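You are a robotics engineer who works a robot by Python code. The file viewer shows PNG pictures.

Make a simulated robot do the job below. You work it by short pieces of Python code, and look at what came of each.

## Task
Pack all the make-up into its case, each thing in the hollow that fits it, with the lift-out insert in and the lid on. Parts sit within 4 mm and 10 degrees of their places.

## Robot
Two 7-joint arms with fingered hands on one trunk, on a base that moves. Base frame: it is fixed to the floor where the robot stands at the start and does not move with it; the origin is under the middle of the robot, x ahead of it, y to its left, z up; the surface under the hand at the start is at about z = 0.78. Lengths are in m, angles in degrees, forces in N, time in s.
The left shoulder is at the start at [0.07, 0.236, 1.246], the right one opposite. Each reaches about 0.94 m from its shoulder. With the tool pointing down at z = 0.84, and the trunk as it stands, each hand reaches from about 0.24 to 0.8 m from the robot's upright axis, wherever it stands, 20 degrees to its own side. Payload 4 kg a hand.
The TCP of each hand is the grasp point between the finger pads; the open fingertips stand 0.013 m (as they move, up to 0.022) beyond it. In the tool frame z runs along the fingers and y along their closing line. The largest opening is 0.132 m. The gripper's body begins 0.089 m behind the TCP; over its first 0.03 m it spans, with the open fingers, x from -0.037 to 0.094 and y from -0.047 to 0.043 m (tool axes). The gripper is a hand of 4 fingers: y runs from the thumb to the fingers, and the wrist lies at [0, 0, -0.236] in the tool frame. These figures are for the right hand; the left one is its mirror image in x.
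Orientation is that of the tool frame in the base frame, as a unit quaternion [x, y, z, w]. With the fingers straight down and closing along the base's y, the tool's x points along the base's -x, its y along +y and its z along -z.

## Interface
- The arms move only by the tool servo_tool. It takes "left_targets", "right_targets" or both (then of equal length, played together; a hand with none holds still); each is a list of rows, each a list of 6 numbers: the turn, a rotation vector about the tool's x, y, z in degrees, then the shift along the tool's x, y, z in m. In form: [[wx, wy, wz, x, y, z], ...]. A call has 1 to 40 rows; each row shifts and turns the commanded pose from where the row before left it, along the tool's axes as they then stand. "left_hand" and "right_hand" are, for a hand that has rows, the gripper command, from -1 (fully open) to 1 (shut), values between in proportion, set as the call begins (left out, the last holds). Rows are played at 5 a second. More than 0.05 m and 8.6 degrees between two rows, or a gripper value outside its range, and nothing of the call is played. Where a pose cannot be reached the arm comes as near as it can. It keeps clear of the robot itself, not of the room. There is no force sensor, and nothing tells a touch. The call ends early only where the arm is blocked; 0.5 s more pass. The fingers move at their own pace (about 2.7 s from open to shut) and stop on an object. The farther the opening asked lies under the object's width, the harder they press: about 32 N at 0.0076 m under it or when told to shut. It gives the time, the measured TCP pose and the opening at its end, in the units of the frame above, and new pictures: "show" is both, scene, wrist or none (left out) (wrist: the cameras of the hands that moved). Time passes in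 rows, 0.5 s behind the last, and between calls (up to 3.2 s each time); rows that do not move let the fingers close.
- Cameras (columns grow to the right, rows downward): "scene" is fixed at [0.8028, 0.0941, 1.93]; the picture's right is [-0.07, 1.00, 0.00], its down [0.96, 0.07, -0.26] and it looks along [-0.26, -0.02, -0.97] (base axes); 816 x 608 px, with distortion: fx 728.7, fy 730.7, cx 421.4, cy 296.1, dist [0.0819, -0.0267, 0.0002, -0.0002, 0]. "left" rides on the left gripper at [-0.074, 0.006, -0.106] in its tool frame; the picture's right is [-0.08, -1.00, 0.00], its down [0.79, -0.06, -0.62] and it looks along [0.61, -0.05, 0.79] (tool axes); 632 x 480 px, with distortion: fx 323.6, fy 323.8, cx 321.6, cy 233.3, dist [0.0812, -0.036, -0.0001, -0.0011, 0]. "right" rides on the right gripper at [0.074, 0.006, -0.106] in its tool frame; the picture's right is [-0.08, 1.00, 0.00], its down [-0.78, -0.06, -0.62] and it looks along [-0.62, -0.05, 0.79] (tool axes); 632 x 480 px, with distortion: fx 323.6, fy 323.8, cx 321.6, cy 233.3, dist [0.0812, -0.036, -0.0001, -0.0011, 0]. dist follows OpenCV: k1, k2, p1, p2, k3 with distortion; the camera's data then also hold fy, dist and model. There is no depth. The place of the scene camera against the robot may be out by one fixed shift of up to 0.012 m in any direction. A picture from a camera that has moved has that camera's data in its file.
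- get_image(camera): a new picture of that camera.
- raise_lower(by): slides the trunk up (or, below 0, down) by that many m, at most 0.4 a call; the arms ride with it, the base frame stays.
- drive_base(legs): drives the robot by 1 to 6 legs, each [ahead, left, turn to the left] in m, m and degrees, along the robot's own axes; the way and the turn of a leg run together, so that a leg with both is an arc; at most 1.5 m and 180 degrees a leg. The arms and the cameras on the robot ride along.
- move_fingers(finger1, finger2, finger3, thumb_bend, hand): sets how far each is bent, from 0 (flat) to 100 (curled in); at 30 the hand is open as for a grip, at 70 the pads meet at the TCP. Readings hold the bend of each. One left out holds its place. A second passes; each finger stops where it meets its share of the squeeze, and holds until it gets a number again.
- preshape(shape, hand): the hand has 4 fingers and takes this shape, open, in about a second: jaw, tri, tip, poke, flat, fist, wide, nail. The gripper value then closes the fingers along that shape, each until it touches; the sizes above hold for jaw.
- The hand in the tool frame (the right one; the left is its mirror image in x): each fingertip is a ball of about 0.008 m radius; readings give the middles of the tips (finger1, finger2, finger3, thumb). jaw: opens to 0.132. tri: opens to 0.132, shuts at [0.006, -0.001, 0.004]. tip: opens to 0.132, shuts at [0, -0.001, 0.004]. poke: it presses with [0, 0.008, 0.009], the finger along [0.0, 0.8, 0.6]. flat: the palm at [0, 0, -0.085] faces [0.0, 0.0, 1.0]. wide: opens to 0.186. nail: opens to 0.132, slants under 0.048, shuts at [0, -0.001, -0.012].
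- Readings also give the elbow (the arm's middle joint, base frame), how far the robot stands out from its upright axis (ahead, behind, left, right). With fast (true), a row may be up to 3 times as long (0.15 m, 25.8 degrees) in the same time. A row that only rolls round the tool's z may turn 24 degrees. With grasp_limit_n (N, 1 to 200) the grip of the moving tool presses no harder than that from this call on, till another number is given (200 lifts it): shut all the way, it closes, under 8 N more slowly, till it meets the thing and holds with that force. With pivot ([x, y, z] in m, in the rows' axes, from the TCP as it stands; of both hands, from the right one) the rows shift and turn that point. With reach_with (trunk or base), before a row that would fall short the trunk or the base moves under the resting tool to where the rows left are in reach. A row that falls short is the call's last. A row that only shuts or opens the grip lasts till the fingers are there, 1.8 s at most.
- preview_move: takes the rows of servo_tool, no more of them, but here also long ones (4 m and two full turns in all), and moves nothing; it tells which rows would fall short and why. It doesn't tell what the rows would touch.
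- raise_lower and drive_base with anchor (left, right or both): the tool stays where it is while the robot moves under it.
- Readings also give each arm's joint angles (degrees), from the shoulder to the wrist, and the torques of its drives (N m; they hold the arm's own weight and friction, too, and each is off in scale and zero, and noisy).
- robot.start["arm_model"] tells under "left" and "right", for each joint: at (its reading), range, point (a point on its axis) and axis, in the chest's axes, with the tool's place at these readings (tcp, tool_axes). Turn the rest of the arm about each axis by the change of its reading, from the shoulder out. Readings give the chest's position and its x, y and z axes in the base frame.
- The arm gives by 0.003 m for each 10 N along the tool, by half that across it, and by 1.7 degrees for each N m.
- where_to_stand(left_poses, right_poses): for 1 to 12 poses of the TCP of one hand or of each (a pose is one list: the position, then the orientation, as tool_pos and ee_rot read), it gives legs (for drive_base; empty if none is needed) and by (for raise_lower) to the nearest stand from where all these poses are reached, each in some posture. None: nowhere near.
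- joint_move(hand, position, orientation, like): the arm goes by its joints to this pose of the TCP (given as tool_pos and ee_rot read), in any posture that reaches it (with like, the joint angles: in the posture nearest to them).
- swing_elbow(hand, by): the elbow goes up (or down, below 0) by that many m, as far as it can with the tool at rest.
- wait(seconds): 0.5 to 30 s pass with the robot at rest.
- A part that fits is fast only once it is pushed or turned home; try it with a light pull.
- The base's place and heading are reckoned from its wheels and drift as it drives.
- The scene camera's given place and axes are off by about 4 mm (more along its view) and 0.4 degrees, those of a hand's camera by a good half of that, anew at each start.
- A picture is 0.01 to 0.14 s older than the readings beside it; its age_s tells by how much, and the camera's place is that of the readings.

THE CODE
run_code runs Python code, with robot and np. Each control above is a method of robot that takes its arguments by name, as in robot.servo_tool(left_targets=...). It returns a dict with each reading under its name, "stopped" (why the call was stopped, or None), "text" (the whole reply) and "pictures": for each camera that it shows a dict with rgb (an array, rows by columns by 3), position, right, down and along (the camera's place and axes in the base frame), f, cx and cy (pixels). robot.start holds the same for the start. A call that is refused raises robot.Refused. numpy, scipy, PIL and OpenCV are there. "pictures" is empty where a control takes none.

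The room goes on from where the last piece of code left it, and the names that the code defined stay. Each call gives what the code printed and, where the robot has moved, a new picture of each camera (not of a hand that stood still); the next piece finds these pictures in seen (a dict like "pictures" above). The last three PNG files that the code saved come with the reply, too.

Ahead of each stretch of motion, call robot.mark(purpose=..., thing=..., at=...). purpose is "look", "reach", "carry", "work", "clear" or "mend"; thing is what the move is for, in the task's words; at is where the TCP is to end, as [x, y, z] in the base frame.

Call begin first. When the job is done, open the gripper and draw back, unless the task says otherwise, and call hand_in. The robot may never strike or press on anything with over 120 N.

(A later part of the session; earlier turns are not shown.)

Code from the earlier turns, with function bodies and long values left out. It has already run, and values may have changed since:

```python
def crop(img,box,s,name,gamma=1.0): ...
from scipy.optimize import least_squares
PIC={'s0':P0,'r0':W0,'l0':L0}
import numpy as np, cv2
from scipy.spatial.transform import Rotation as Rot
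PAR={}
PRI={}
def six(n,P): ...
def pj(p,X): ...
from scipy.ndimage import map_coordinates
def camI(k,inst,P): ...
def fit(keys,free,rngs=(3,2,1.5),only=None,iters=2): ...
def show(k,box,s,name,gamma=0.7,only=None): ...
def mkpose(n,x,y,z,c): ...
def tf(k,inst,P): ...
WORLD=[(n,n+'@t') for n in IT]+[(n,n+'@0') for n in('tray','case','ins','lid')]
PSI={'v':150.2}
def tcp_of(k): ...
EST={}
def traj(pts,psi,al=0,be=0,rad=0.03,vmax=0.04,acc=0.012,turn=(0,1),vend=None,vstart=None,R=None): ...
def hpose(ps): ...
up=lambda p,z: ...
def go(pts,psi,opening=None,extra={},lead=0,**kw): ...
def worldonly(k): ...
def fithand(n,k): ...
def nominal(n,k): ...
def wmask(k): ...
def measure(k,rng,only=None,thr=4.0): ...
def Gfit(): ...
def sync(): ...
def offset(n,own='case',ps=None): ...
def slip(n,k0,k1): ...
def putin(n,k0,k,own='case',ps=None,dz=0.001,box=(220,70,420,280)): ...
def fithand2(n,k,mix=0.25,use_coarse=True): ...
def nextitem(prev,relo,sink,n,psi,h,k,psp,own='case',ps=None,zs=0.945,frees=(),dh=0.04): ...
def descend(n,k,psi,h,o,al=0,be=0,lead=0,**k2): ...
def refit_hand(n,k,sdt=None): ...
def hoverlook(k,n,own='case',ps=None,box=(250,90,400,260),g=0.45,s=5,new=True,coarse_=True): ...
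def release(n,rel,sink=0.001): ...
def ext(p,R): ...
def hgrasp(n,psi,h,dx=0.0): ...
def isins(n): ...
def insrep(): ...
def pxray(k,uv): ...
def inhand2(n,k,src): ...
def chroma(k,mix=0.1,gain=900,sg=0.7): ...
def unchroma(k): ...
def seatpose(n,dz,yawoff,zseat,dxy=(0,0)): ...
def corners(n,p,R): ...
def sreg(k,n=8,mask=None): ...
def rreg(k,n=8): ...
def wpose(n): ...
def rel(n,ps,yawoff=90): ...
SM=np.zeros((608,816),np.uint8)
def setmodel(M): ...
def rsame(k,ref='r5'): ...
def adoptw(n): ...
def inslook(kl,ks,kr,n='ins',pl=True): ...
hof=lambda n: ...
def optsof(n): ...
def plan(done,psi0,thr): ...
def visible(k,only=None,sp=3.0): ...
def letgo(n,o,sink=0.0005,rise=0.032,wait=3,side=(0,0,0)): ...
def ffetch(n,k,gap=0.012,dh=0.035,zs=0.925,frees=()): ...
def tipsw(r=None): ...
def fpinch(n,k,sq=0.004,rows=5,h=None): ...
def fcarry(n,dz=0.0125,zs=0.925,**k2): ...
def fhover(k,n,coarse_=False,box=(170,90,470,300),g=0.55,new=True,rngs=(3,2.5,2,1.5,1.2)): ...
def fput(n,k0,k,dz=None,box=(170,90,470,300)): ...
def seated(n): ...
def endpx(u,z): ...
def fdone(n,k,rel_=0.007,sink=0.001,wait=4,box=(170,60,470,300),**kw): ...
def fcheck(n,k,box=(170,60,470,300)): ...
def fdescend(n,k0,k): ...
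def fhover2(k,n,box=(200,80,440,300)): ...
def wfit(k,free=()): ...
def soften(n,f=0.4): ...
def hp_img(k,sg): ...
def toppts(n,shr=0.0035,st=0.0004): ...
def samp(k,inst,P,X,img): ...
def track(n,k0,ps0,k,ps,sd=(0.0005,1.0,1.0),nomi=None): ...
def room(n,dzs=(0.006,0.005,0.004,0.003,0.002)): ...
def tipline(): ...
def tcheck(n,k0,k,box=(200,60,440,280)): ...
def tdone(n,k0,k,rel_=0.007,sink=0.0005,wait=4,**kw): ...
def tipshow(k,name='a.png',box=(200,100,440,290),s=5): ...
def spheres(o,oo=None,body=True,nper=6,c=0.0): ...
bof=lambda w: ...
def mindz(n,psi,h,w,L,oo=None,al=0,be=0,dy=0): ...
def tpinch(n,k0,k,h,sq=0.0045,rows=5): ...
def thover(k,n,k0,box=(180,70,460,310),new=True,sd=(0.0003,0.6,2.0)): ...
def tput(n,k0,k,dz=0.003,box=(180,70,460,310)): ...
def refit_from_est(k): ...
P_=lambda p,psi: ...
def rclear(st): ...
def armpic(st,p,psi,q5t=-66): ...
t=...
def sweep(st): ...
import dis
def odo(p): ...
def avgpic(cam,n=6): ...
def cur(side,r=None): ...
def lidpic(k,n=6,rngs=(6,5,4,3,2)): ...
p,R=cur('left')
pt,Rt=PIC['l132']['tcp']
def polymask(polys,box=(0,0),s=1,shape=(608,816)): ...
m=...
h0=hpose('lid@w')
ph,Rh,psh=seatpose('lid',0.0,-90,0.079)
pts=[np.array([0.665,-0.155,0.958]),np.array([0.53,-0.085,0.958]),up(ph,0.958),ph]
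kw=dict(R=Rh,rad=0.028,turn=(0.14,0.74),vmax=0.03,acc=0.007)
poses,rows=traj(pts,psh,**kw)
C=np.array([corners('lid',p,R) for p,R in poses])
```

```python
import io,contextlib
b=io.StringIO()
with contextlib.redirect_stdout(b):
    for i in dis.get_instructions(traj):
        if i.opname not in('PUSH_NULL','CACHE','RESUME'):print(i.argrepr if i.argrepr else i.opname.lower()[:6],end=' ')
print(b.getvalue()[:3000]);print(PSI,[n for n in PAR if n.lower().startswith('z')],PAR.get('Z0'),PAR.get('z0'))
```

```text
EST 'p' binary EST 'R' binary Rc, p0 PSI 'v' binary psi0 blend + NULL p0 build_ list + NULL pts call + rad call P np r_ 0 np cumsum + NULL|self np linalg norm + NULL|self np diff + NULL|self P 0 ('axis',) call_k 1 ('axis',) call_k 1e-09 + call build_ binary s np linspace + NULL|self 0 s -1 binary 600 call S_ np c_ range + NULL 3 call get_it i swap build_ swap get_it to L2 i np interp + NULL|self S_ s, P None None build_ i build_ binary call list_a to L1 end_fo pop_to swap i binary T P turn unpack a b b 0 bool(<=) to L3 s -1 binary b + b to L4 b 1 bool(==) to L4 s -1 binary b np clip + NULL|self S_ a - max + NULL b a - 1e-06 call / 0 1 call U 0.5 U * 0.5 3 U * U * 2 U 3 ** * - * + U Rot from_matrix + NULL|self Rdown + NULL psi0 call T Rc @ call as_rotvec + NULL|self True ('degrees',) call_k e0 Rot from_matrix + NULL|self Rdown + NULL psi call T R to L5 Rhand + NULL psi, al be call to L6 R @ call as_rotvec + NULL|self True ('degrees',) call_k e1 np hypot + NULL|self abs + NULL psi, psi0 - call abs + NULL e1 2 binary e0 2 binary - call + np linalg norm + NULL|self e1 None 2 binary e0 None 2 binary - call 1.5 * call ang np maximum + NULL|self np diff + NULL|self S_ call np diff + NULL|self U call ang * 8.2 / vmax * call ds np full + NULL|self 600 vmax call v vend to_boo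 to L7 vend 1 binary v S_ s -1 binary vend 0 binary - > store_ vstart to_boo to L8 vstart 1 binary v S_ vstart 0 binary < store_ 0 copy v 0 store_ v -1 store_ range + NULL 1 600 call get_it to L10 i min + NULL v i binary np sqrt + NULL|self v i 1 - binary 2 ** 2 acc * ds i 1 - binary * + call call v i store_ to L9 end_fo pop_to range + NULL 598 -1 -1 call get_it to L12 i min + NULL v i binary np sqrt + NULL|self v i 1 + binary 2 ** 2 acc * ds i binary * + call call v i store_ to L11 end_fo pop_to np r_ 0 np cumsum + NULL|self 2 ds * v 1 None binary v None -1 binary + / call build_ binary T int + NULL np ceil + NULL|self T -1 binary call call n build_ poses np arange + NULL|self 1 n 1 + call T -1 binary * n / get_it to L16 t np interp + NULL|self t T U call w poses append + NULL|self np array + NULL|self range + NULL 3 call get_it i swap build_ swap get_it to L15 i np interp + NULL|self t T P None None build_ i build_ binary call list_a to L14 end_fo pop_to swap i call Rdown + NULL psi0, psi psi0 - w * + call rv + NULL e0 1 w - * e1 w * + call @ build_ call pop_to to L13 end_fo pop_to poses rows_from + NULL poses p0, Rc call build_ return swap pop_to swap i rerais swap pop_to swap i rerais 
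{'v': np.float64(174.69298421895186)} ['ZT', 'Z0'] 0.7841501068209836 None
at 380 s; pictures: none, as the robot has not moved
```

```python
Z0=PAR['Z0']
kw=dict(R=Rh,rad=0.028,turn=(0.05,-0.075),vmax=0.03,acc=0.007)
poses,rows=traj(pts,psh,**kw)
C=np.array([corners('lid',p,R) for p,R in poses])
print(len(rows));print('psi',[round(float(np.degrees(np.arctan2(R[1,0],R[0,0])))) for p,R in poses])
print('p',np.array([p for p,R in poses]).round(3).T)
print('xmax',C[...,0].max(1).round(3));print('xmin',C[...,0].min(1).round(3));print('zmin',(C[...,2].min(1)-Z0).round(3));print('wall',(C[...,1]-(-0.335-0.085*(C[...,0]-0.07))).min(1).round(3))
print('axis',np.linalg.norm(C[...,:2]-[0.1037,0.1225],axis=2).min(1).round(3))
t=robot.preview_move(left_targets=rows);print(t['text'])
```

```text
20
psi [-5, -5, -5, -6, -14, -22, -30, -39, -47, -55, -63, -71, -79, -88, -95, -98, -98, -98, -98, -98]
p [[ 0.697  0.693  0.686  0.676  0.66   0.641  0.623  0.606  0.589  0.573  0.557  0.54   0.52   0.498  0.469  0.439  0.418  0.414  0.414  0.414]
 [-0.222 -0.213 -0.199 -0.178 -0.156 -0.143 -0.133 -0.124 -0.116 -0.108 -0.099 -0.091 -0.086 -0.083 -0.082 -0.08  -0.079 -0.079 -0.079 -0.079]
 [ 0.927  0.931  0.937  0.947  0.956  0.958  0.958  0.958  0.958  0.958  0.958  0.958  0.958  0.958  0.958  0.958  0.948  0.931  0.921  0.917]]
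xmax [0.865 0.861 0.854 0.846 0.84  0.829 0.815 0.798 0.778 0.754 0.727 0.695 0.657 0.613 0.591 0.566 0.545 0.541 0.541 0.541]
xmin [0.531 0.527 0.52  0.508 0.482 0.455 0.433 0.416 0.404 0.395 0.39  0.387 0.385 0.382 0.347 0.312 0.291 0.287 0.287 0.287]
zmin [0.081 0.085 0.092 0.102 0.111 0.113 0.114 0.114 0.115 0.115 0.116 0.116 0.117 0.117 0.118 0.118 0.108 0.091 0.08  0.077]
wall [0.06  0.068 0.082 0.098 0.099 0.092 0.085 0.079 0.077 0.079 0.085 0.094 0.105 0.116 0.127 0.122 0.122 0.121 0.121 0.121]
axis [0.498 0.491 0.478 0.462 0.45  0.442 0.422 0.39  0.36  0.334 0.315 0.301 0.291 0.284 0.275 0.251 0.23  0.225 0.225 0.225]
every row is in reach
left fingertips at the last pose, as now bent (base frame): [[0.402, -0.058, 0.912], [0.399, -0.081, 0.912], [0.397, -0.104, 0.911], [0.428, -0.085, 0.913]]
at 380 s; pictures: scene
```

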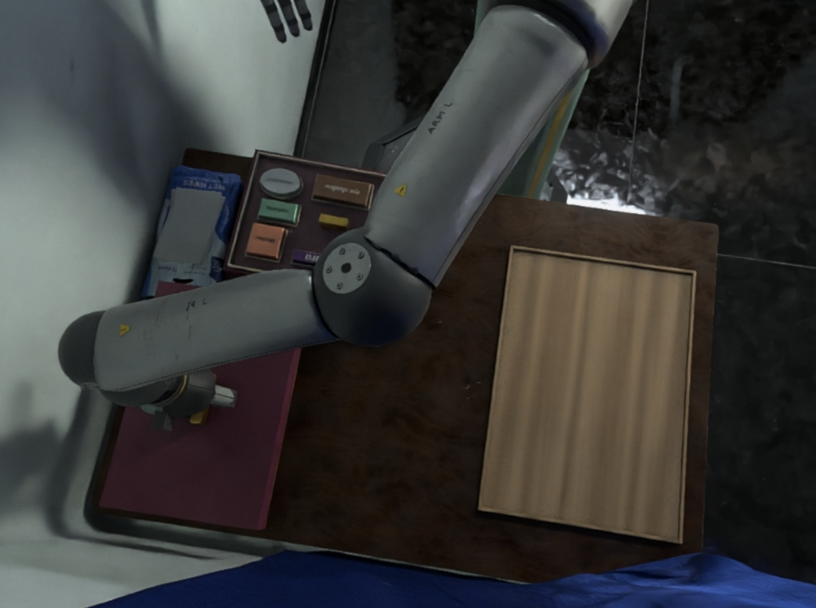

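```python
r=go(pts,psh,**kw)
lidpic('l133');show('l133',(0,0,632,480),2,'a.png')
print(cur('left')[0],PIC['l133']['tcp'][0],EST['p'],Rot.from_matrix(PIC['l133']['tcp'][1]@EST['R'].T).as_rotvec(degrees=True))
wpose('lid');print(rel('lid','lid@w',-90))
sreg('s14',n=16);PIC['s14']['inst']=[('case','case@0'),('lid','lid@w')]
show('s14',(200,110,470,340),5,'b.png',only=['lid@w']);crop(PIC['s14']['rgb'],(200,110,470,340),5,'c.png',0.55)
```

```text
rows 20 err mm [-0.2  0.8 -2.1] deg [ 0.19 -0.2   0.17] open 0.0136 q [80, 36, -114, 123, -67, -22, 43] t 385.5
(143, 0.29) [  -0.02   -1.17  -55.32   -0.36   -1.43 -179.77] (143, 0.23) [  -0.11   -0.82  -55.32   -0.36   -1.43 -179.85]
[ 0.41379022 -0.07790416  0.915     ] [ 0.41465383 -0.07875396  0.91649016] [ 0.41399615 -0.07873497  0.91714435] [ 0.08203805 -0.08425636  0.37057101]
(array([-0.99,  0.59, 77.68]), 'yaw', -0.21, 'tilt', array([ 1.49, -1.02]))
at 385 s; pictures: scene, left, a.png, b.png, c.png
```

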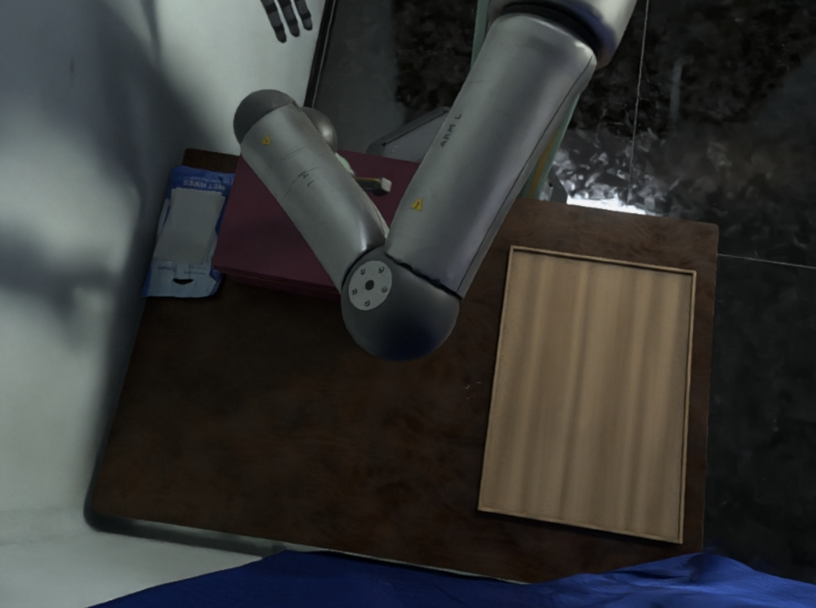

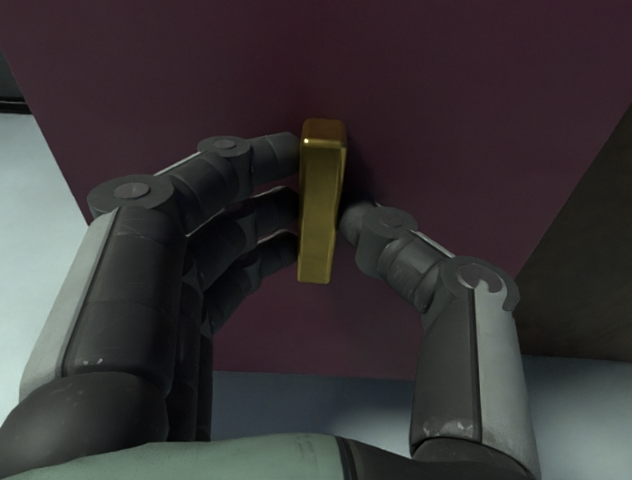

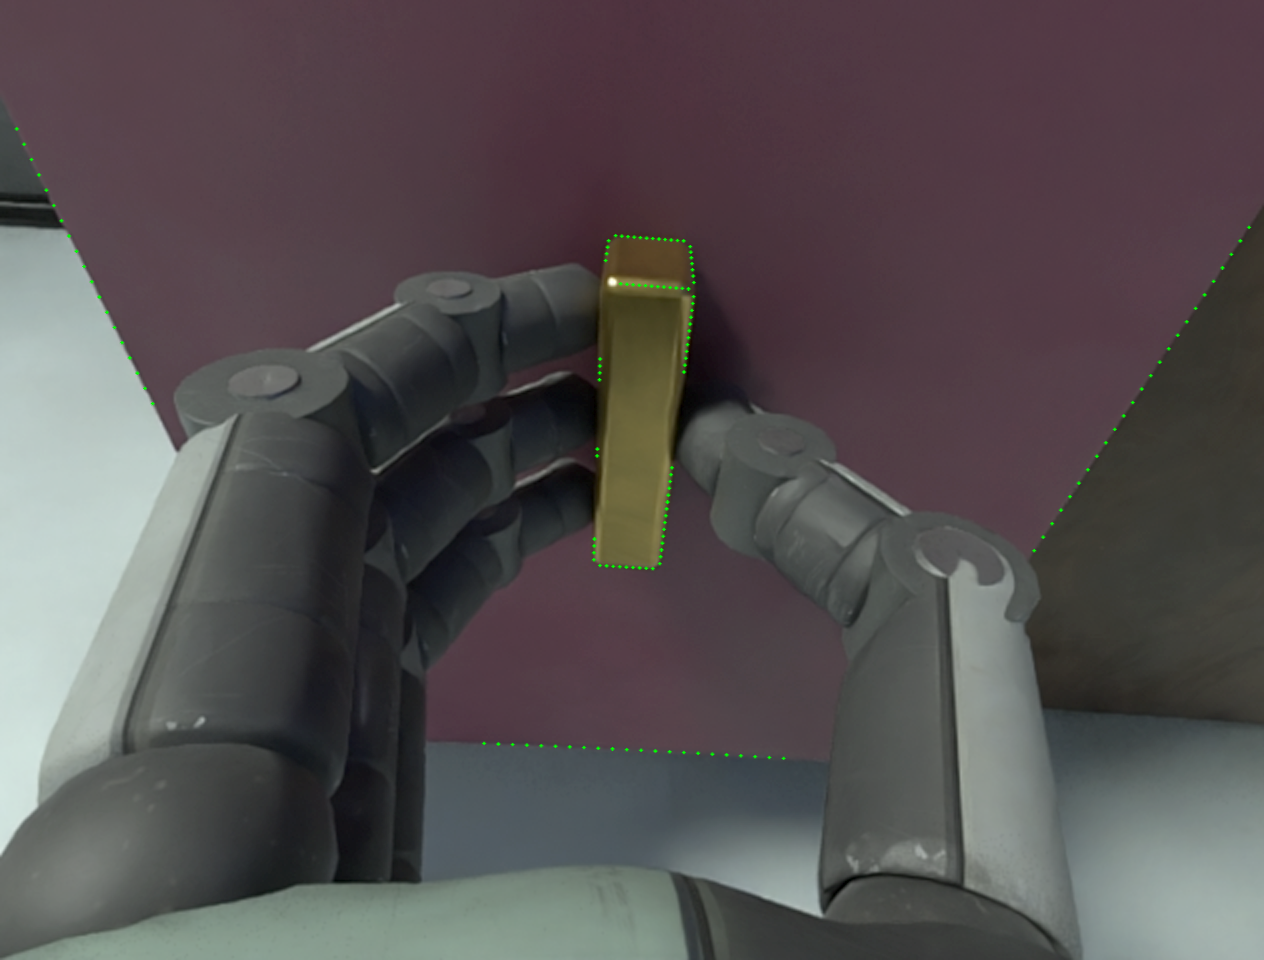

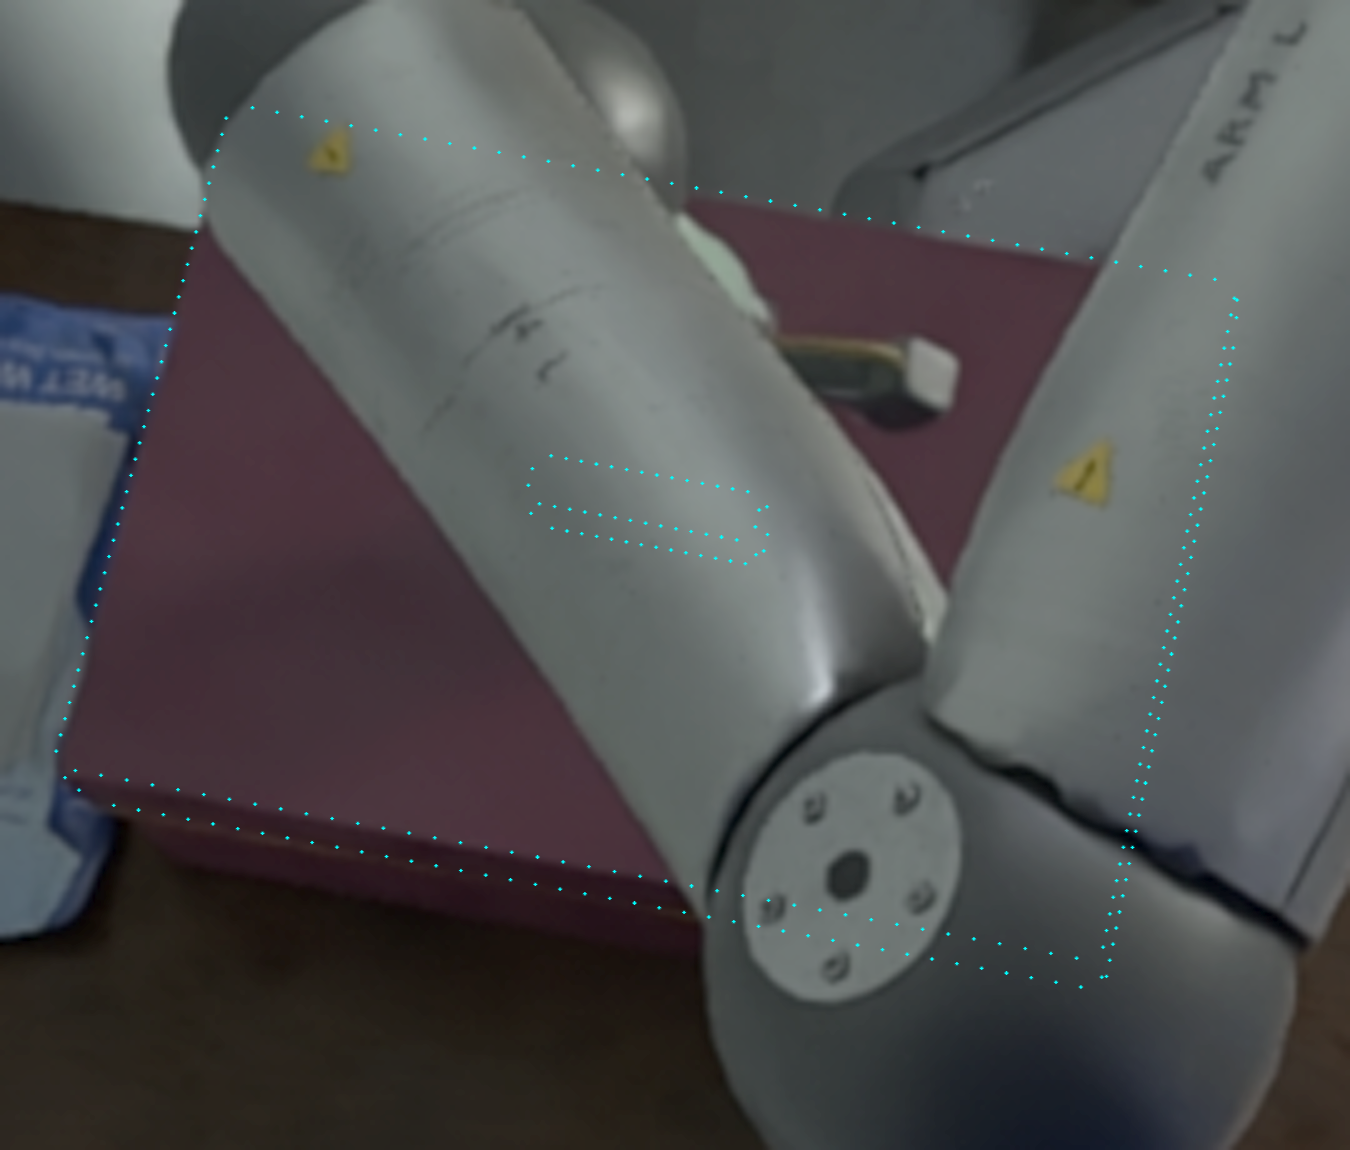

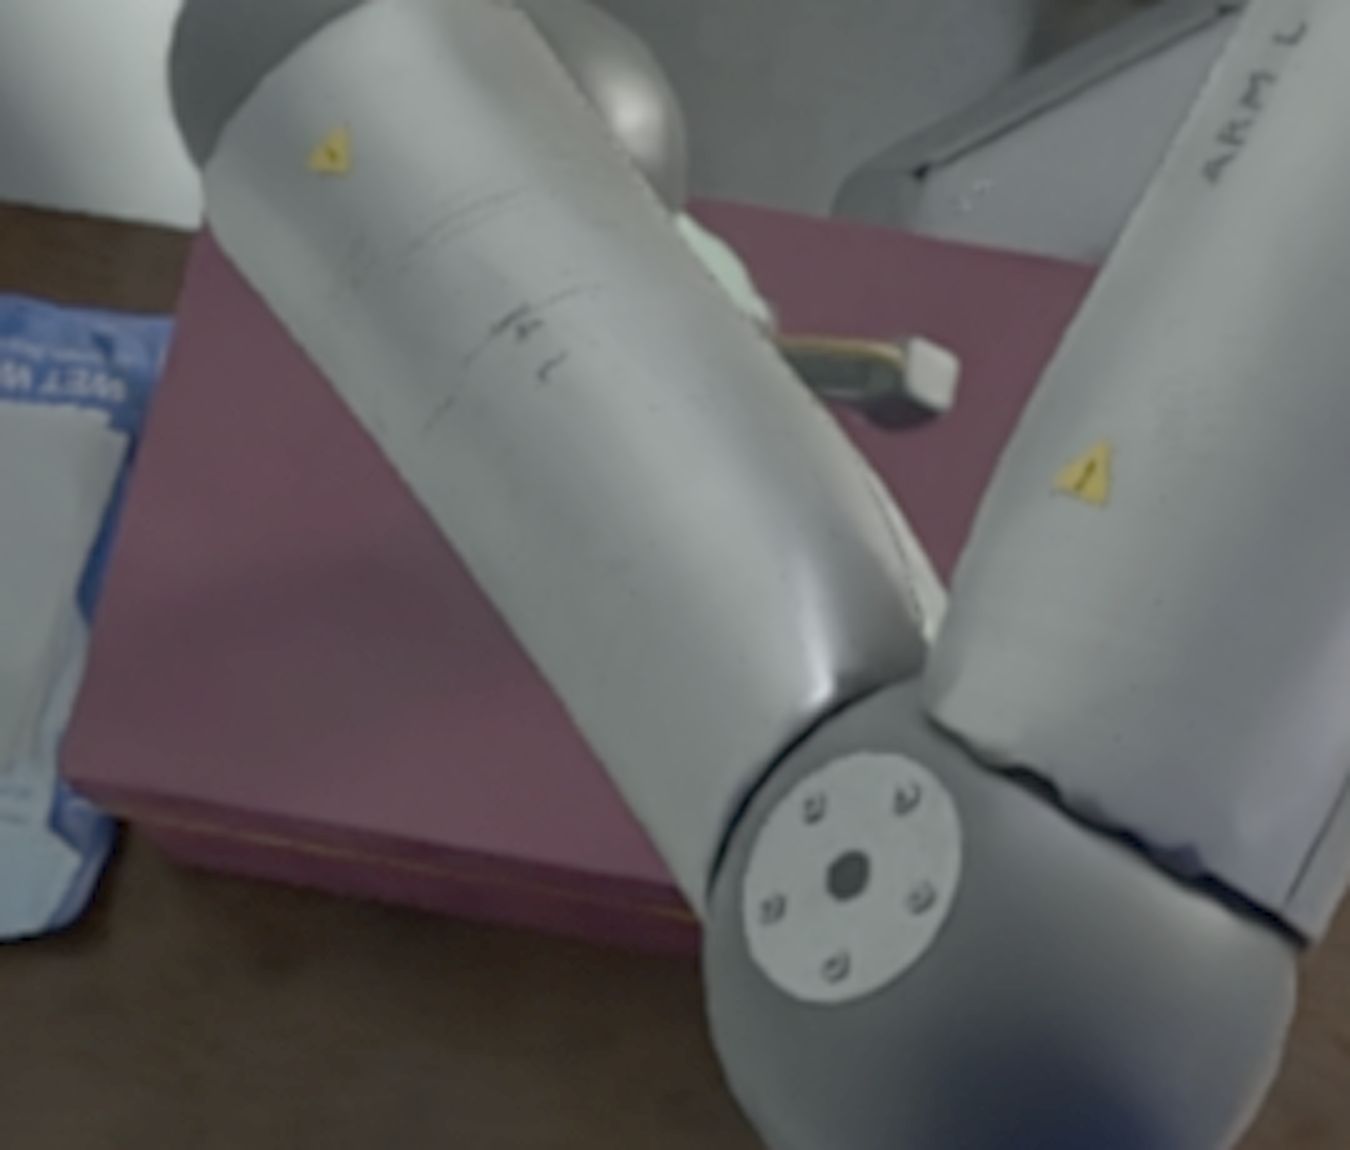

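```python
print(np.array(r['left_fingertips']).round(4).tolist())
def edgeoff(k,inst,A,B,W=3.0,gam=2.2,step=1.0,keep=None,inward=None):
    # offsets (px, outward positive) of a colour edge from the model's line A-B (object frame)
    t,R=tf(None,inst,PAR);cam=camI(k,inst,PAR);A=np.array(A,float);B=np.array(B,float)
    e=pj(cam,np.array([t+R@A,t+R@B]));n=int(np.linalg.norm(e[1]-e[0])/step);f=np.linspace(0,1,n)
    L=A+(B-A)*f[:,None];uv=pj(cam,t+L@R.T);tg=np.gradient(uv,axis=0);tg/=np.linalg.norm(tg,axis=1,keepdims=True);nr=np.c_[tg[:,1],-tg[:,0]]
    ci=pj(cam,np.array([t+R@(inward if inward is not None else [0,0,A[2]])]))[0];nr*=np.sign(((uv-ci)*nr).sum(1))[:,None]
    img=(np.clip(PIC[k]['rgbf'],0,255)/255.)**gam;o=np.arange(-W-1,W+1.01,0.25);off=np.zeros(n)
    for it in range(3):
        q=uv[:,None]+nr[:,None]*(o[None]+off[:,None])[...,None]
        pr=np.stack([map_coordinates(img[...,c],[q[...,1],q[...,0]],order=1,mode='nearest') for c in range(3)],-1)
        ci_,co=pr[:,:5].mean(1),pr[:,-5:].mean(1);d=ci_-co;al=((pr-co[:,None])*d[:,None]).sum(-1)/((d*d).sum(1)[:,None]+1e-9)
        w=np.ones(len(o)-8);w[[0,-1]]=0.5;new=off+(al[:,4:-4]*w).sum(1)*0.25-W
        ok=np.ones(n,bool) if keep is None else keep(uv)
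        ok&=(f>0.02)&(f<0.98)&(np.abs(new)<6)
        if ok.sum()<5:return None
        s=least_squares(lambda x:x[0]+x[1]*(f[ok]-0.5)-new[ok],[0,0],loss='soft_l1',f_scale=0.15);off=s.x[0]+s.x[1]*(f-0.5)
    return dict(L=L[ok],tgt=(uv+nr*new[:,None])[ok],nr=nr[ok],off=new[ok],f=f[ok],k=k,inst=inst,sd=1.48*np.median(np.abs(s.fun)))
a1,b1,hl=PAR['lid:a1'],PAR['lid:b1'],PAR['lid:h']
ED={'+x':([a1,-b1,hl],[a1,b1,hl]),'-x':([-a1,-b1,hl],[-a1,b1,hl]),'+y':([-a1,b1,hl],[a1,b1,hl]),'-y':([-a1,-b1,hl],[a1,-b1,hl])}
def summ(E):return 'n %d mean %.2f slope %.2f sd %.2f'%(len(E['off']),np.median(E['off']),np.polyfit(E['f'],E['off'],1)[0],E['sd'])
for kk in('s1','s11'):
  for g in(2.2,1.0):
    for e in ED:
        E=edgeoff(kk,('lid','lid@0'),*ED[e],gam=g,W=2 if e!='+y' else 1.5);print(kk,g,e,summ(E) if E else None)
```

```text
[[-0.0235, 0.0132, 0.0036], [0.0003, 0.0147, 0.0048], [0.0227, 0.0124, 0.0052], [-0.0001, -0.0162, 0.003]]
s1 2.2 +x n 143 mean 0.17 slope 0.52 sd 0.40
s1 2.2 -x n 132 mean -0.37 slope -0.34 sd 0.12
s1 2.2 +y n 208 mean 0.41 slope 1.04 sd 0.62
s1 2.2 -y n 209 mean -0.39 slope -0.33 sd 0.12
s1 1.0 +x n 143 mean 0.13 slope 0.33 sd 0.32
s1 1.0 -x n 132 mean -0.18 slope -0.54 sd 0.15
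s1 1.0 +y n 208 mean 0.60 slope 0.71 sd 0.65
s1 1.0 -y n 209 mean -0.16 slope -0.29 sd 0.10
s11 2.2 +x n 143 mean 0.19 slope 0.62 sd 0.32
s11 2.2 -x n 132 mean -0.29 slope -0.36 sd 0.16
s11 2.2 +y n 208 mean -0.13 slope -0.60 sd 0.43
s11 2.2 -y n 209 mean -0.40 slope -0.22 sd 0.13
s11 1.0 +x n 143 mean 0.13 slope 0.31 sd 0.24
s11 1.0 -x n 132 mean -0.09 slope -0.55 sd 0.18
s11 1.0 +y n 208 mean 0.02 slope -0.72 sd 0.38
s11 1.0 -y n 209 mean -0.18 slope -0.21 sd 0.11
at 385 s; pictures: none, as the robot has not moved
```

```python
for kk in('s1','s11'):
    old=PIC[kk]['inst'];mkpose('case@s',*six('case@0',PAR)[:3],PAR['case@0.c']);PIC[kk]['inst']=[('case','case@s') if i[0]=='case' else i for i in old]
    print(kk,fit([kk],['case@s.x','case@s.y','case@s.c'],rngs=(1.5,1.2,1.2),only=['case@s'])[1:],(hpose('case@s')-hpose('case@0')).round(2));PIC[kk]['inst']=old
ao,bo,hc=PAR['case:a1']+PAR['case:t'],PAR['case:b1']+PAR['case:t'],PAR['case:h']
show('s11',(215,135,455,325),6,'a.png',only=['case@0']);crop(PIC['s11']['rgb'],(215,135,455,325),6,'b.png',0.55)
M14=polymask([[(150,0),(690,0),(705,215),(1080,290),(1200,0),(1350,0),(1350,1150),(690,1150),(680,900),(640,850),(190,260),(150,100)]],(200,110),5)
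kp=lambda uv:M14[np.round(uv[:,1]).astype(int),np.round(uv[:,0]).astype(int)]==0
for g in(2.2,1.0):
    for e in ED:
        E=edgeoff('s14',('lid','lid@w'),*ED[e],gam=g,W=2,keep=kp);print(g,e,summ(E) if E else None)
```

```text
Traceback (most recent call last):
  File "code205", line 2, in <module>
    old=PIC[kk]['inst'];mkpose('case@s',*six('case@0',PAR)[:3],PAR['case@0.c']);PIC[kk]['inst']=[('case','case@s') if i[0]=='case' else i for i in old]
                                         ~~~^^^^^^^^^^^^^^
KeyError: 'case@0.a'
at 385 s; pictures: none, as the robot has not moved
```

```python
g4=lambda n:np.array([PAR[n+'.'+s_] for s_ in 'xyzc'])
for kk in('s1','s11'):
    old=PIC[kk]['inst'];mkpose('case@s',*g4('case@0'));PIC[kk]['inst']=[('case','case@s') if i[0]=='case' else i for i in old]
    print(kk,fit([kk],['case@s.x','case@s.y','case@s.c'],rngs=(1.5,1.2,1.2),only=['case@s'])[1:],((g4('case@s')-g4('case@0'))*[1e3,1e3,1e3,1]).round(2));PIC[kk]['inst']=old
ao,bo,hc=PAR['case:a1']+PAR['case:t'],PAR['case:b1']+PAR['case:t'],PAR['case:h']
show('s11',(215,135,455,325),6,'a.png',only=['case@0']);crop(PIC['s11']['rgb'],(215,135,455,325),6,'b.png',0.55)
M14=polymask([[(150,0),(690,0),(705,215),(1080,290),(1200,0),(1350,0),(1350,1150),(690,1150),(680,900),(640,850),(190,260),(150,100)]],(200,110),5)
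kp=lambda uv:M14[np.round(uv[:,1]).astype(int),np.round(uv[:,0]).astype(int)]==0
for g in(2.2,1.0):
    for e in ED:
        E=edgeoff('s14',('lid','lid@w'),*ED[e],gam=g,W=2,keep=kp);print(g,e,summ(E) if E else None)
```

```text
s1 (77, 0.47) [ 0.11 -1.55  0.    1.47]
s11 (20, 0.21) [-0.61 -0.38  0.    0.9 ]
2.2 +x n 101 mean -0.54 slope 0.31 sd 0.26
2.2 -x None
2.2 +y n 120 mean 0.57 slope 1.47 sd 0.11
2.2 -y n 77 mean -1.24 slope -1.60 sd 0.19
1.0 +x n 101 mean -0.28 slope 0.09 sd 0.33
1.0 -x None
1.0 +y n 120 mean 0.73 slope 1.28 sd 0.10
1.0 -y n 77 mean -1.36 slope -1.35 sd 0.19
at 385 s; pictures: a.png, b.png
```

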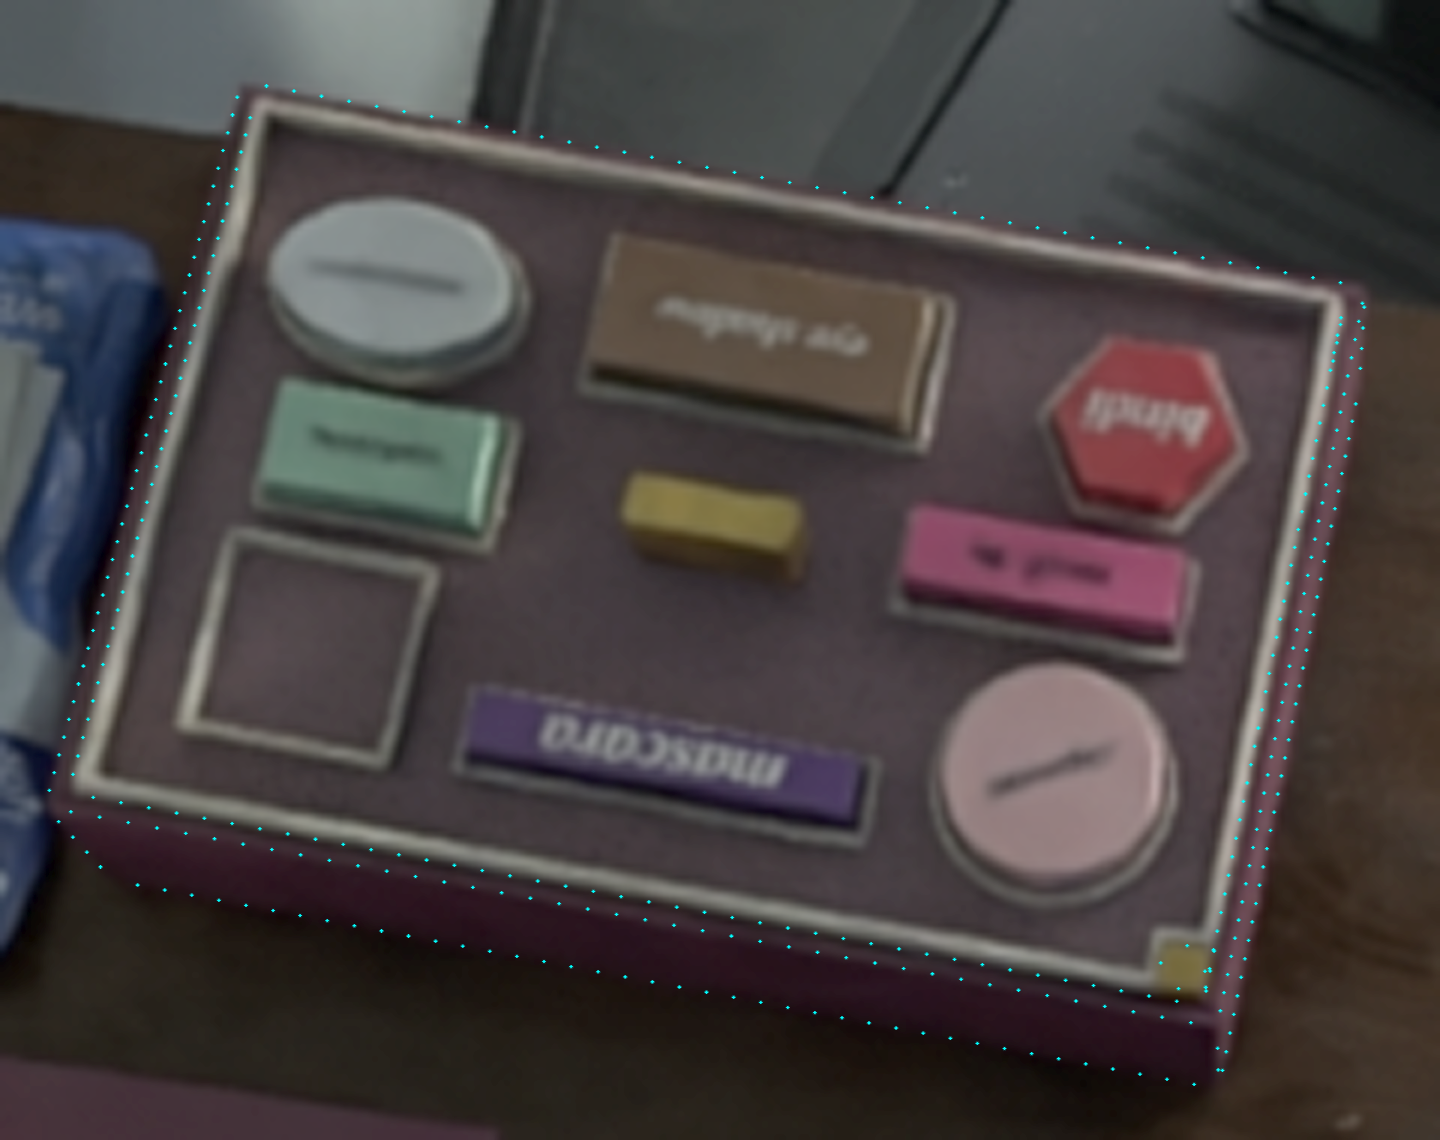

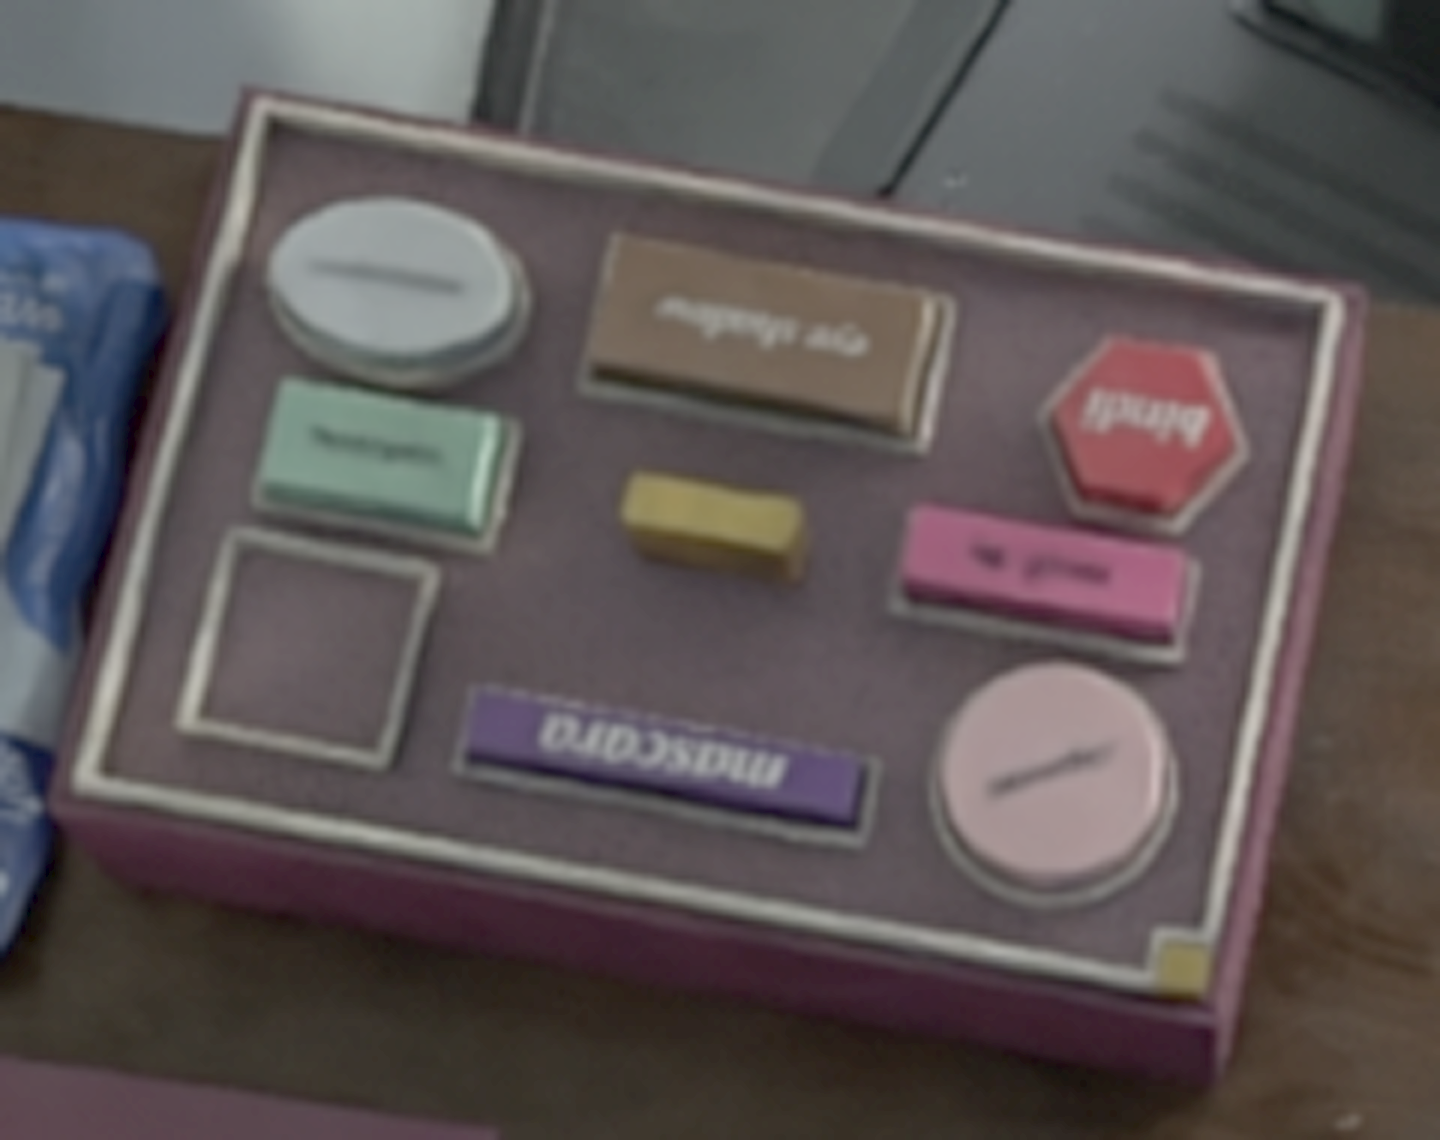

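```python
EC={'near':([-ao,-bo,hc],[-ao,bo,hc]),'right':([-ao,-bo,hc],[ao,-bo,hc]),'far':([ao,-bo,hc],[ao,bo,hc]),'farbot':([ao,-bo,0],[ao,bo,0]),'leftbot':([-ao,bo,0],[ao,bo,0])}
for kk in('s1','s11'):
  for g in(2.2,1.0):
    print(kk,g,end=': ')
    for e in EC:
        E=edgeoff(kk,('case','case@0'),*EC[e],gam=g,W=1.25);print(e,summ(E) if E else None,end=' | ')
    print()
crop(PIC['s1']['rgb'],(215,135,455,325),6,'b.png',0.55)
```

```text
s1 2.2: near n 182 mean 0.01 slope 0.44 sd 0.29 | right n 119 mean -0.72 slope -0.34 sd 0.15 | far n 189 mean -0.07 slope 0.66 sd 0.23 | farbot n 179 mean -0.80 slope -0.38 sd 0.17 | leftbot n 113 mean 0.08 slope 0.51 sd 0.14 | 
s1 1.0: near n 182 mean 0.05 slope 0.63 sd 0.34 | right n 119 mean -0.20 slope -0.22 sd 0.18 | far n 190 mean 0.08 slope 0.29 sd 0.13 | farbot n 179 mean -0.50 slope -0.16 sd 0.20 | leftbot n 113 mean 0.22 slope 0.38 sd 0.14 | 
s11 2.2: near n 182 mean -1.64 slope 1.41 sd 0.32 | right n 119 mean -1.90 slope 1.08 sd 0.10 | far n 190 mean 0.59 slope 0.16 sd 0.32 | farbot n 179 mean -0.81 slope -0.21 sd 0.16 | leftbot n 113 mean 0.05 slope 0.61 sd 0.13 | 
s11 1.0: near n 176 mean -1.64 slope 2.67 sd 0.35 | right n 119 mean -0.35 slope -0.42 sd 0.25 | far n 190 mean 0.59 slope -0.10 sd 0.26 | farbot n 179 mean -0.48 slope -0.10 sd 0.17 | leftbot n 113 mean 0.21 slope 0.43 sd 0.13 |
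at 385 s; pictures: b.png
```

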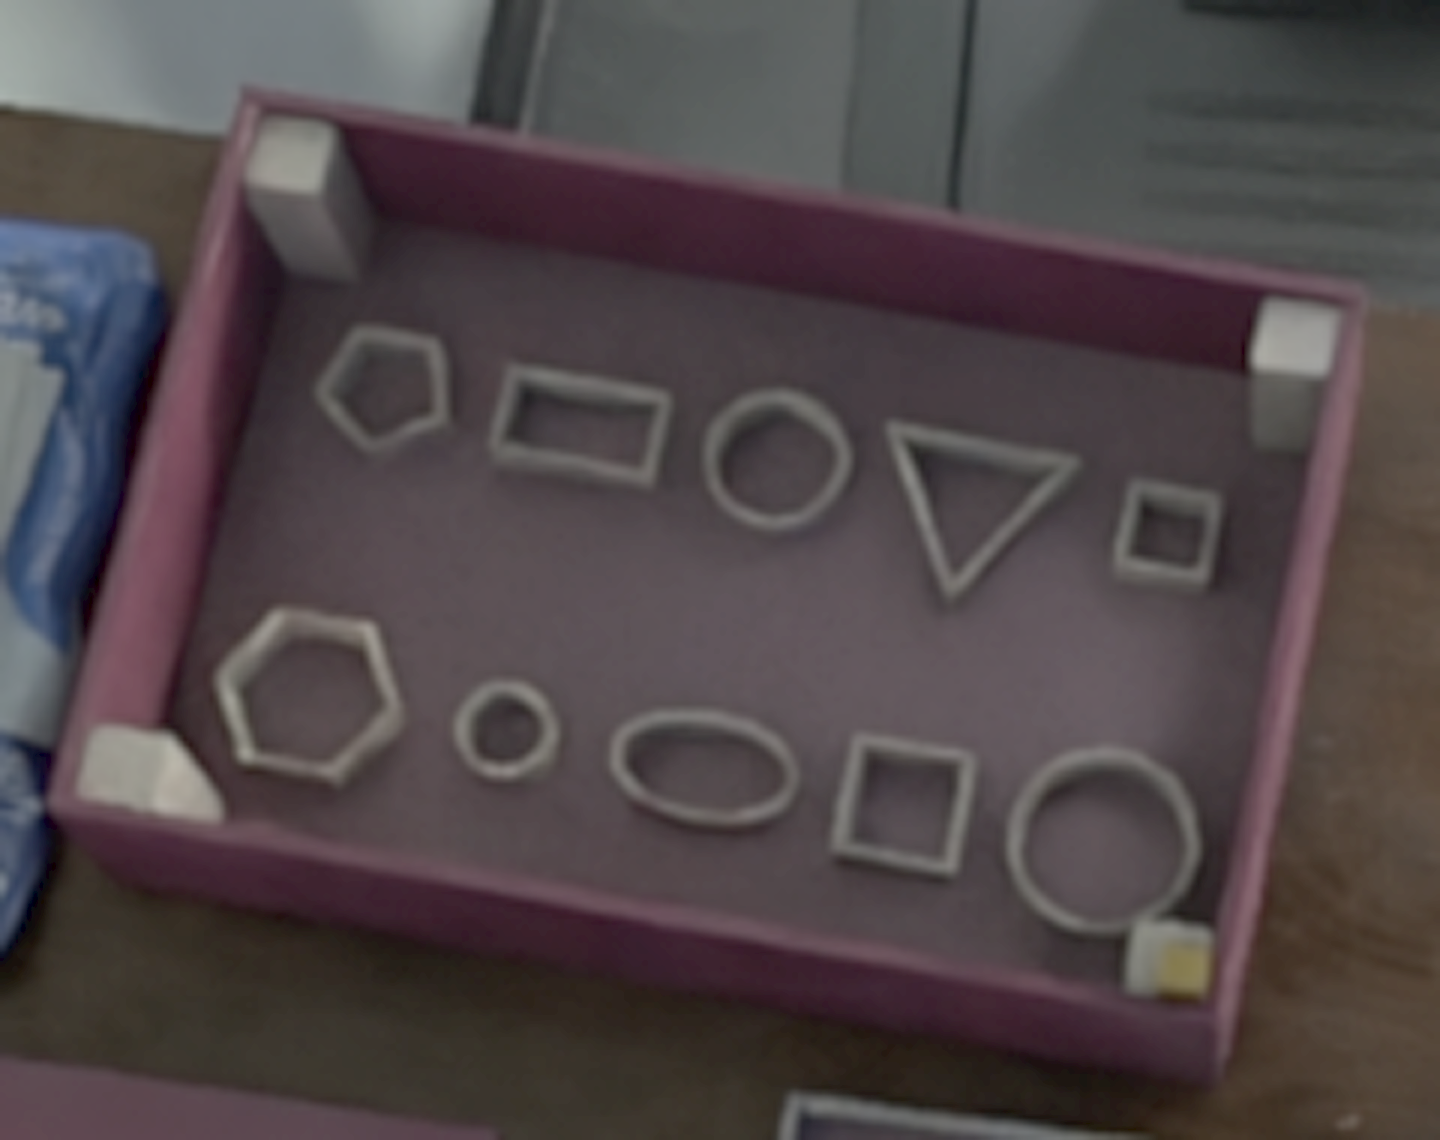

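```python
import matplotlib
matplotlib.use('Agg')
import matplotlib.pyplot as plt
```

```text
Traceback (most recent call last):
  File "code208", line 1, in <module>
    import matplotlib
ModuleNotFoundError: No module named 'matplotlib'
at 385 s; pictures: none, as the robot has not moved
```

```python
def prof(k,inst,A,B,f0,f1,o,inward=None):
    t,R=tf(None,inst,PAR);cam=camI(k,inst,PAR);A=np.array(A,float);B=np.array(B,float);f=np.linspace(f0,f1,120)
    uv=pj(cam,t+(A+(B-A)*f[:,None])@R.T);tg=np.gradient(uv,axis=0);tg/=np.linalg.norm(tg,axis=1,keepdims=True);nr=np.c_[tg[:,1],-tg[:,0]]
    ci=pj(cam,np.array([t+R@[0,0,A[2]]]))[0];nr*=np.sign(((uv-ci)*nr).sum(1))[:,None]
    q=uv[:,None]+nr[:,None]*o[None,:,None];img=PIC[k]['rgbf']
    pr=np.stack([map_coordinates(img[...,c],[q[...,1],q[...,0]],order=3,mode='nearest') for c in range(3)],-1).mean(0)
    lo=pj(cam,t+(A+(B-A)*f[:,None]-[0,0,A[2]])@R.T);return pr,((lo-uv)*nr).sum(1).mean()
o=np.arange(-4,11.1,0.5)
print('o   ',' '.join('%4.1f'%x for x in o))
for f0,f1 in((0.5,0.65),(0.7,0.85)):
    pr,lo=prof('s14',('lid','lid@w'),*ED['+y'],f0,f1,o);print(f0,f1,'lower edge at',round(lo,2))
    for c in range(3):print('    ',' '.join('%4.0f'%x for x in pr[:,c]))
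for f0,f1 in((0.14,0.27),(0.37,0.47)):
    pr,lo=prof('s14',('lid','lid@w'),*ED['-y'],f0,f1,o-4);print('near (o-4)',f0,f1)
    for c in range(3):print('    ',' '.join('%4.0f'%x for x in pr[:,c]))
crop(PIC['l128']['rgb'],(200,235,420,305),6,'a.png',0.4)
```

```text
o    -4.0 -3.5 -3.0 -2.5 -2.0 -1.5 -1.0 -0.5  0.0  0.5  1.0  1.5  2.0  2.5  3.0  3.5  4.0  4.5  5.0  5.5  6.0  6.5  7.0  7.5  8.0  8.5  9.0  9.5 10.0 10.5 11.0
0.5 0.65 lower edge at 5.46
       46   46   46   46   46   46   45   44   41   35   29   24   21   20   20   20   20   21   21   22   23   23   22   20   20   19   19   19   18   18   18
       27   27   27   27   27   27   27   26   24   19   14   10    8    8    9    9    9    9    9   10   11   11   10    9    8    8    8    7    7    7    7
       33   33   34   34   34   34   34   33   30   25   20   15   13   13   13   13   12   12   12   12   13   13   12   11   11   11   11   11   11   11   11
0.7 0.85 lower edge at 5.45
       42   42   43   43   43   43   43   42   41   37   32   28   26   25   25   25   25   25   25   27   30   30   28   25   22   21   21   20   20   20   20
       26   26   26   26   26   26   26   26   25   22   18   14   12   12   12   12   12   12   12   14   16   17   15   12   10    9    8    8    8    8    8
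       32   32   32   32   32   32   33   32   31   28   23   19   17   17   17   16   16   15   14   15   17   18   16   13   12   12   12   12   12   12   12
near (o-4) 0.14 0.27
       46   46   46   45   45   45   45   44   44   43   41   41   43   48   55   60   62   61   60   60   60   60   60   61   61   61   61   62   62   62   62
       29   28   28   28   28   27   27   27   26   26   25   26   30   39   49   57   61   63   63   64   64   64   65   65   66   66   66   66   66   66   66
       35   34   34   34   33   33   33   33   32   31   31   31   35   43   52   60   64   65   65   65   66   66   67   67   67   68   68   68   68   68   68
near (o-4) 0.37 0.47
       47   47   47   47   47   47   47   47   46   46   45   45   46   47   47   47   45   44   43   43   42   42   43   43   43   43   43   43   43   43   43
       29   29   29   29   29   29   29   29   29   29   29   30   33   37   42   44   45   46   46   46   46   46   46   46   46   46   46   46   47   47   47
       35   35   35   35   35   35   35   35   35   35   34   35   37   40   43   45   46   45   45   45   45   45   46   46   46   46   46   46   46   46   46
at 385 s; pictures: a.png
```

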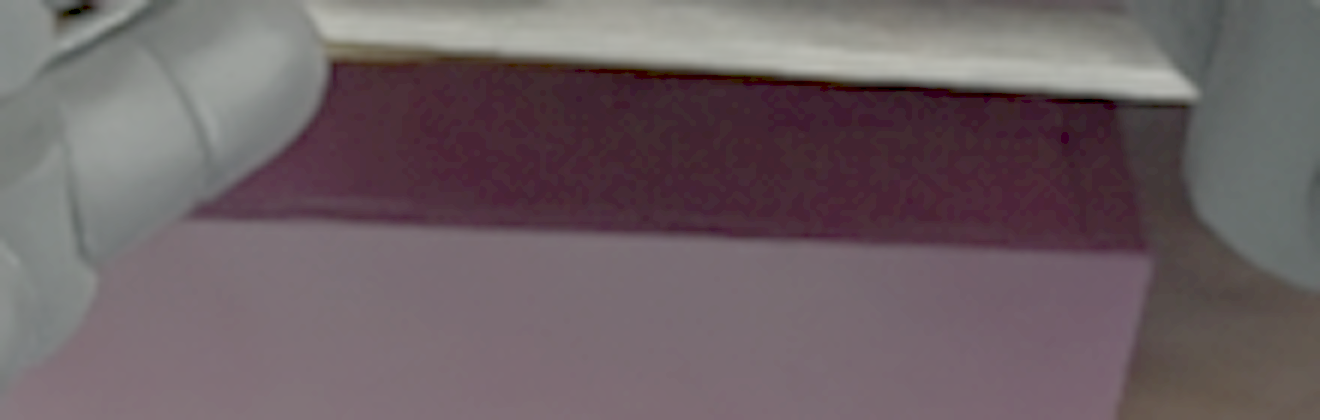

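```python
lidpic('l134',n=12,rngs=(3,2));wpose('lid');print(rel('lid','lid@w',-90))
print(PIC['l134']['tcp'][0],Rot.from_matrix(PIC['l134']['tcp'][1]@EST['R'].T).as_rotvec(degrees=True))
sreg('s15',n=24);PIC['s15']['inst']=[('case','case@0'),('lid','lid@w')]
for kk in('s14','s15'):
  for g in(2.2,1.0):
    print(kk,g,end=': ')
    for e in('+x','+y','-y'):
        E=edgeoff(kk,('lid','lid@w'),*ED[e],gam=g,W=2,keep=kp);print(e,summ(E),'f %.2f'%E['f'].mean(),end=' | ')
    print()
for kk in('l131','l132','l133','l134'):
    for s_ in range(2):fit([kk],lambda m:m.startswith('lid@h'),rngs=(6,4,3,2,1.5) if s_==0 else (1.5,))
    print(kk,hpose('lid@h'))
```

```text
(143, 0.36) [  -0.06   -1.12  -55.27   -0.37   -1.47 -179.73] (143, 0.22) [  -0.13   -0.84  -55.32   -0.35   -1.44 -179.8 ]
(array([-0.97,  0.57, 77.68]), 'yaw', -0.16, 'tilt', array([ 1.51, -1.03]))
[ 0.41465383 -0.07875396  0.91649016] [ 0.08203805 -0.08425636  0.37057101]
s14 2.2: +x n 102 mean -0.53 slope 0.45 sd 0.24 f 0.61 | +y n 120 mean 0.49 slope 1.27 sd 0.10 f 0.70 | -y n 77 mean -1.27 slope -1.40 sd 0.20 f 0.33 | 
s14 1.0: +x n 102 mean -0.28 slope 0.23 sd 0.31 f 0.61 | +y n 120 mean 0.66 slope 1.07 sd 0.10 f 0.70 | -y n 77 mean -1.40 slope -1.15 sd 0.19 f 0.33 | 
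s15 2.2: +x n 102 mean -0.53 slope 0.35 sd 0.23 f 0.61 | +y n 120 mean 0.47 slope 1.32 sd 0.11 f 0.70 | -y n 77 mean -1.25 slope -1.43 sd 0.20 f 0.33 | 
s15 1.0: +x n 102 mean -0.29 slope 0.14 sd 0.32 f 0.61 | +y n 120 mean 0.67 slope 1.12 sd 0.09 f 0.70 | -y n 77 mean -1.36 slope -1.17 sd 0.19 f 0.33 | 
l131 [  -0.83   -0.31  -53.79   -0.35   -0.08 -179.5 ]
l132 [  -0.73   -1.76  -53.98   -1.87   -0.42 -179.69]
l133 [  -0.05   -0.8   -55.32   -0.38   -1.41 -179.88]
l134 [  -0.07   -0.8   -55.33   -0.38   -1.42 -179.86]
at 385 s; pictures: none, as the robot has not moved
```

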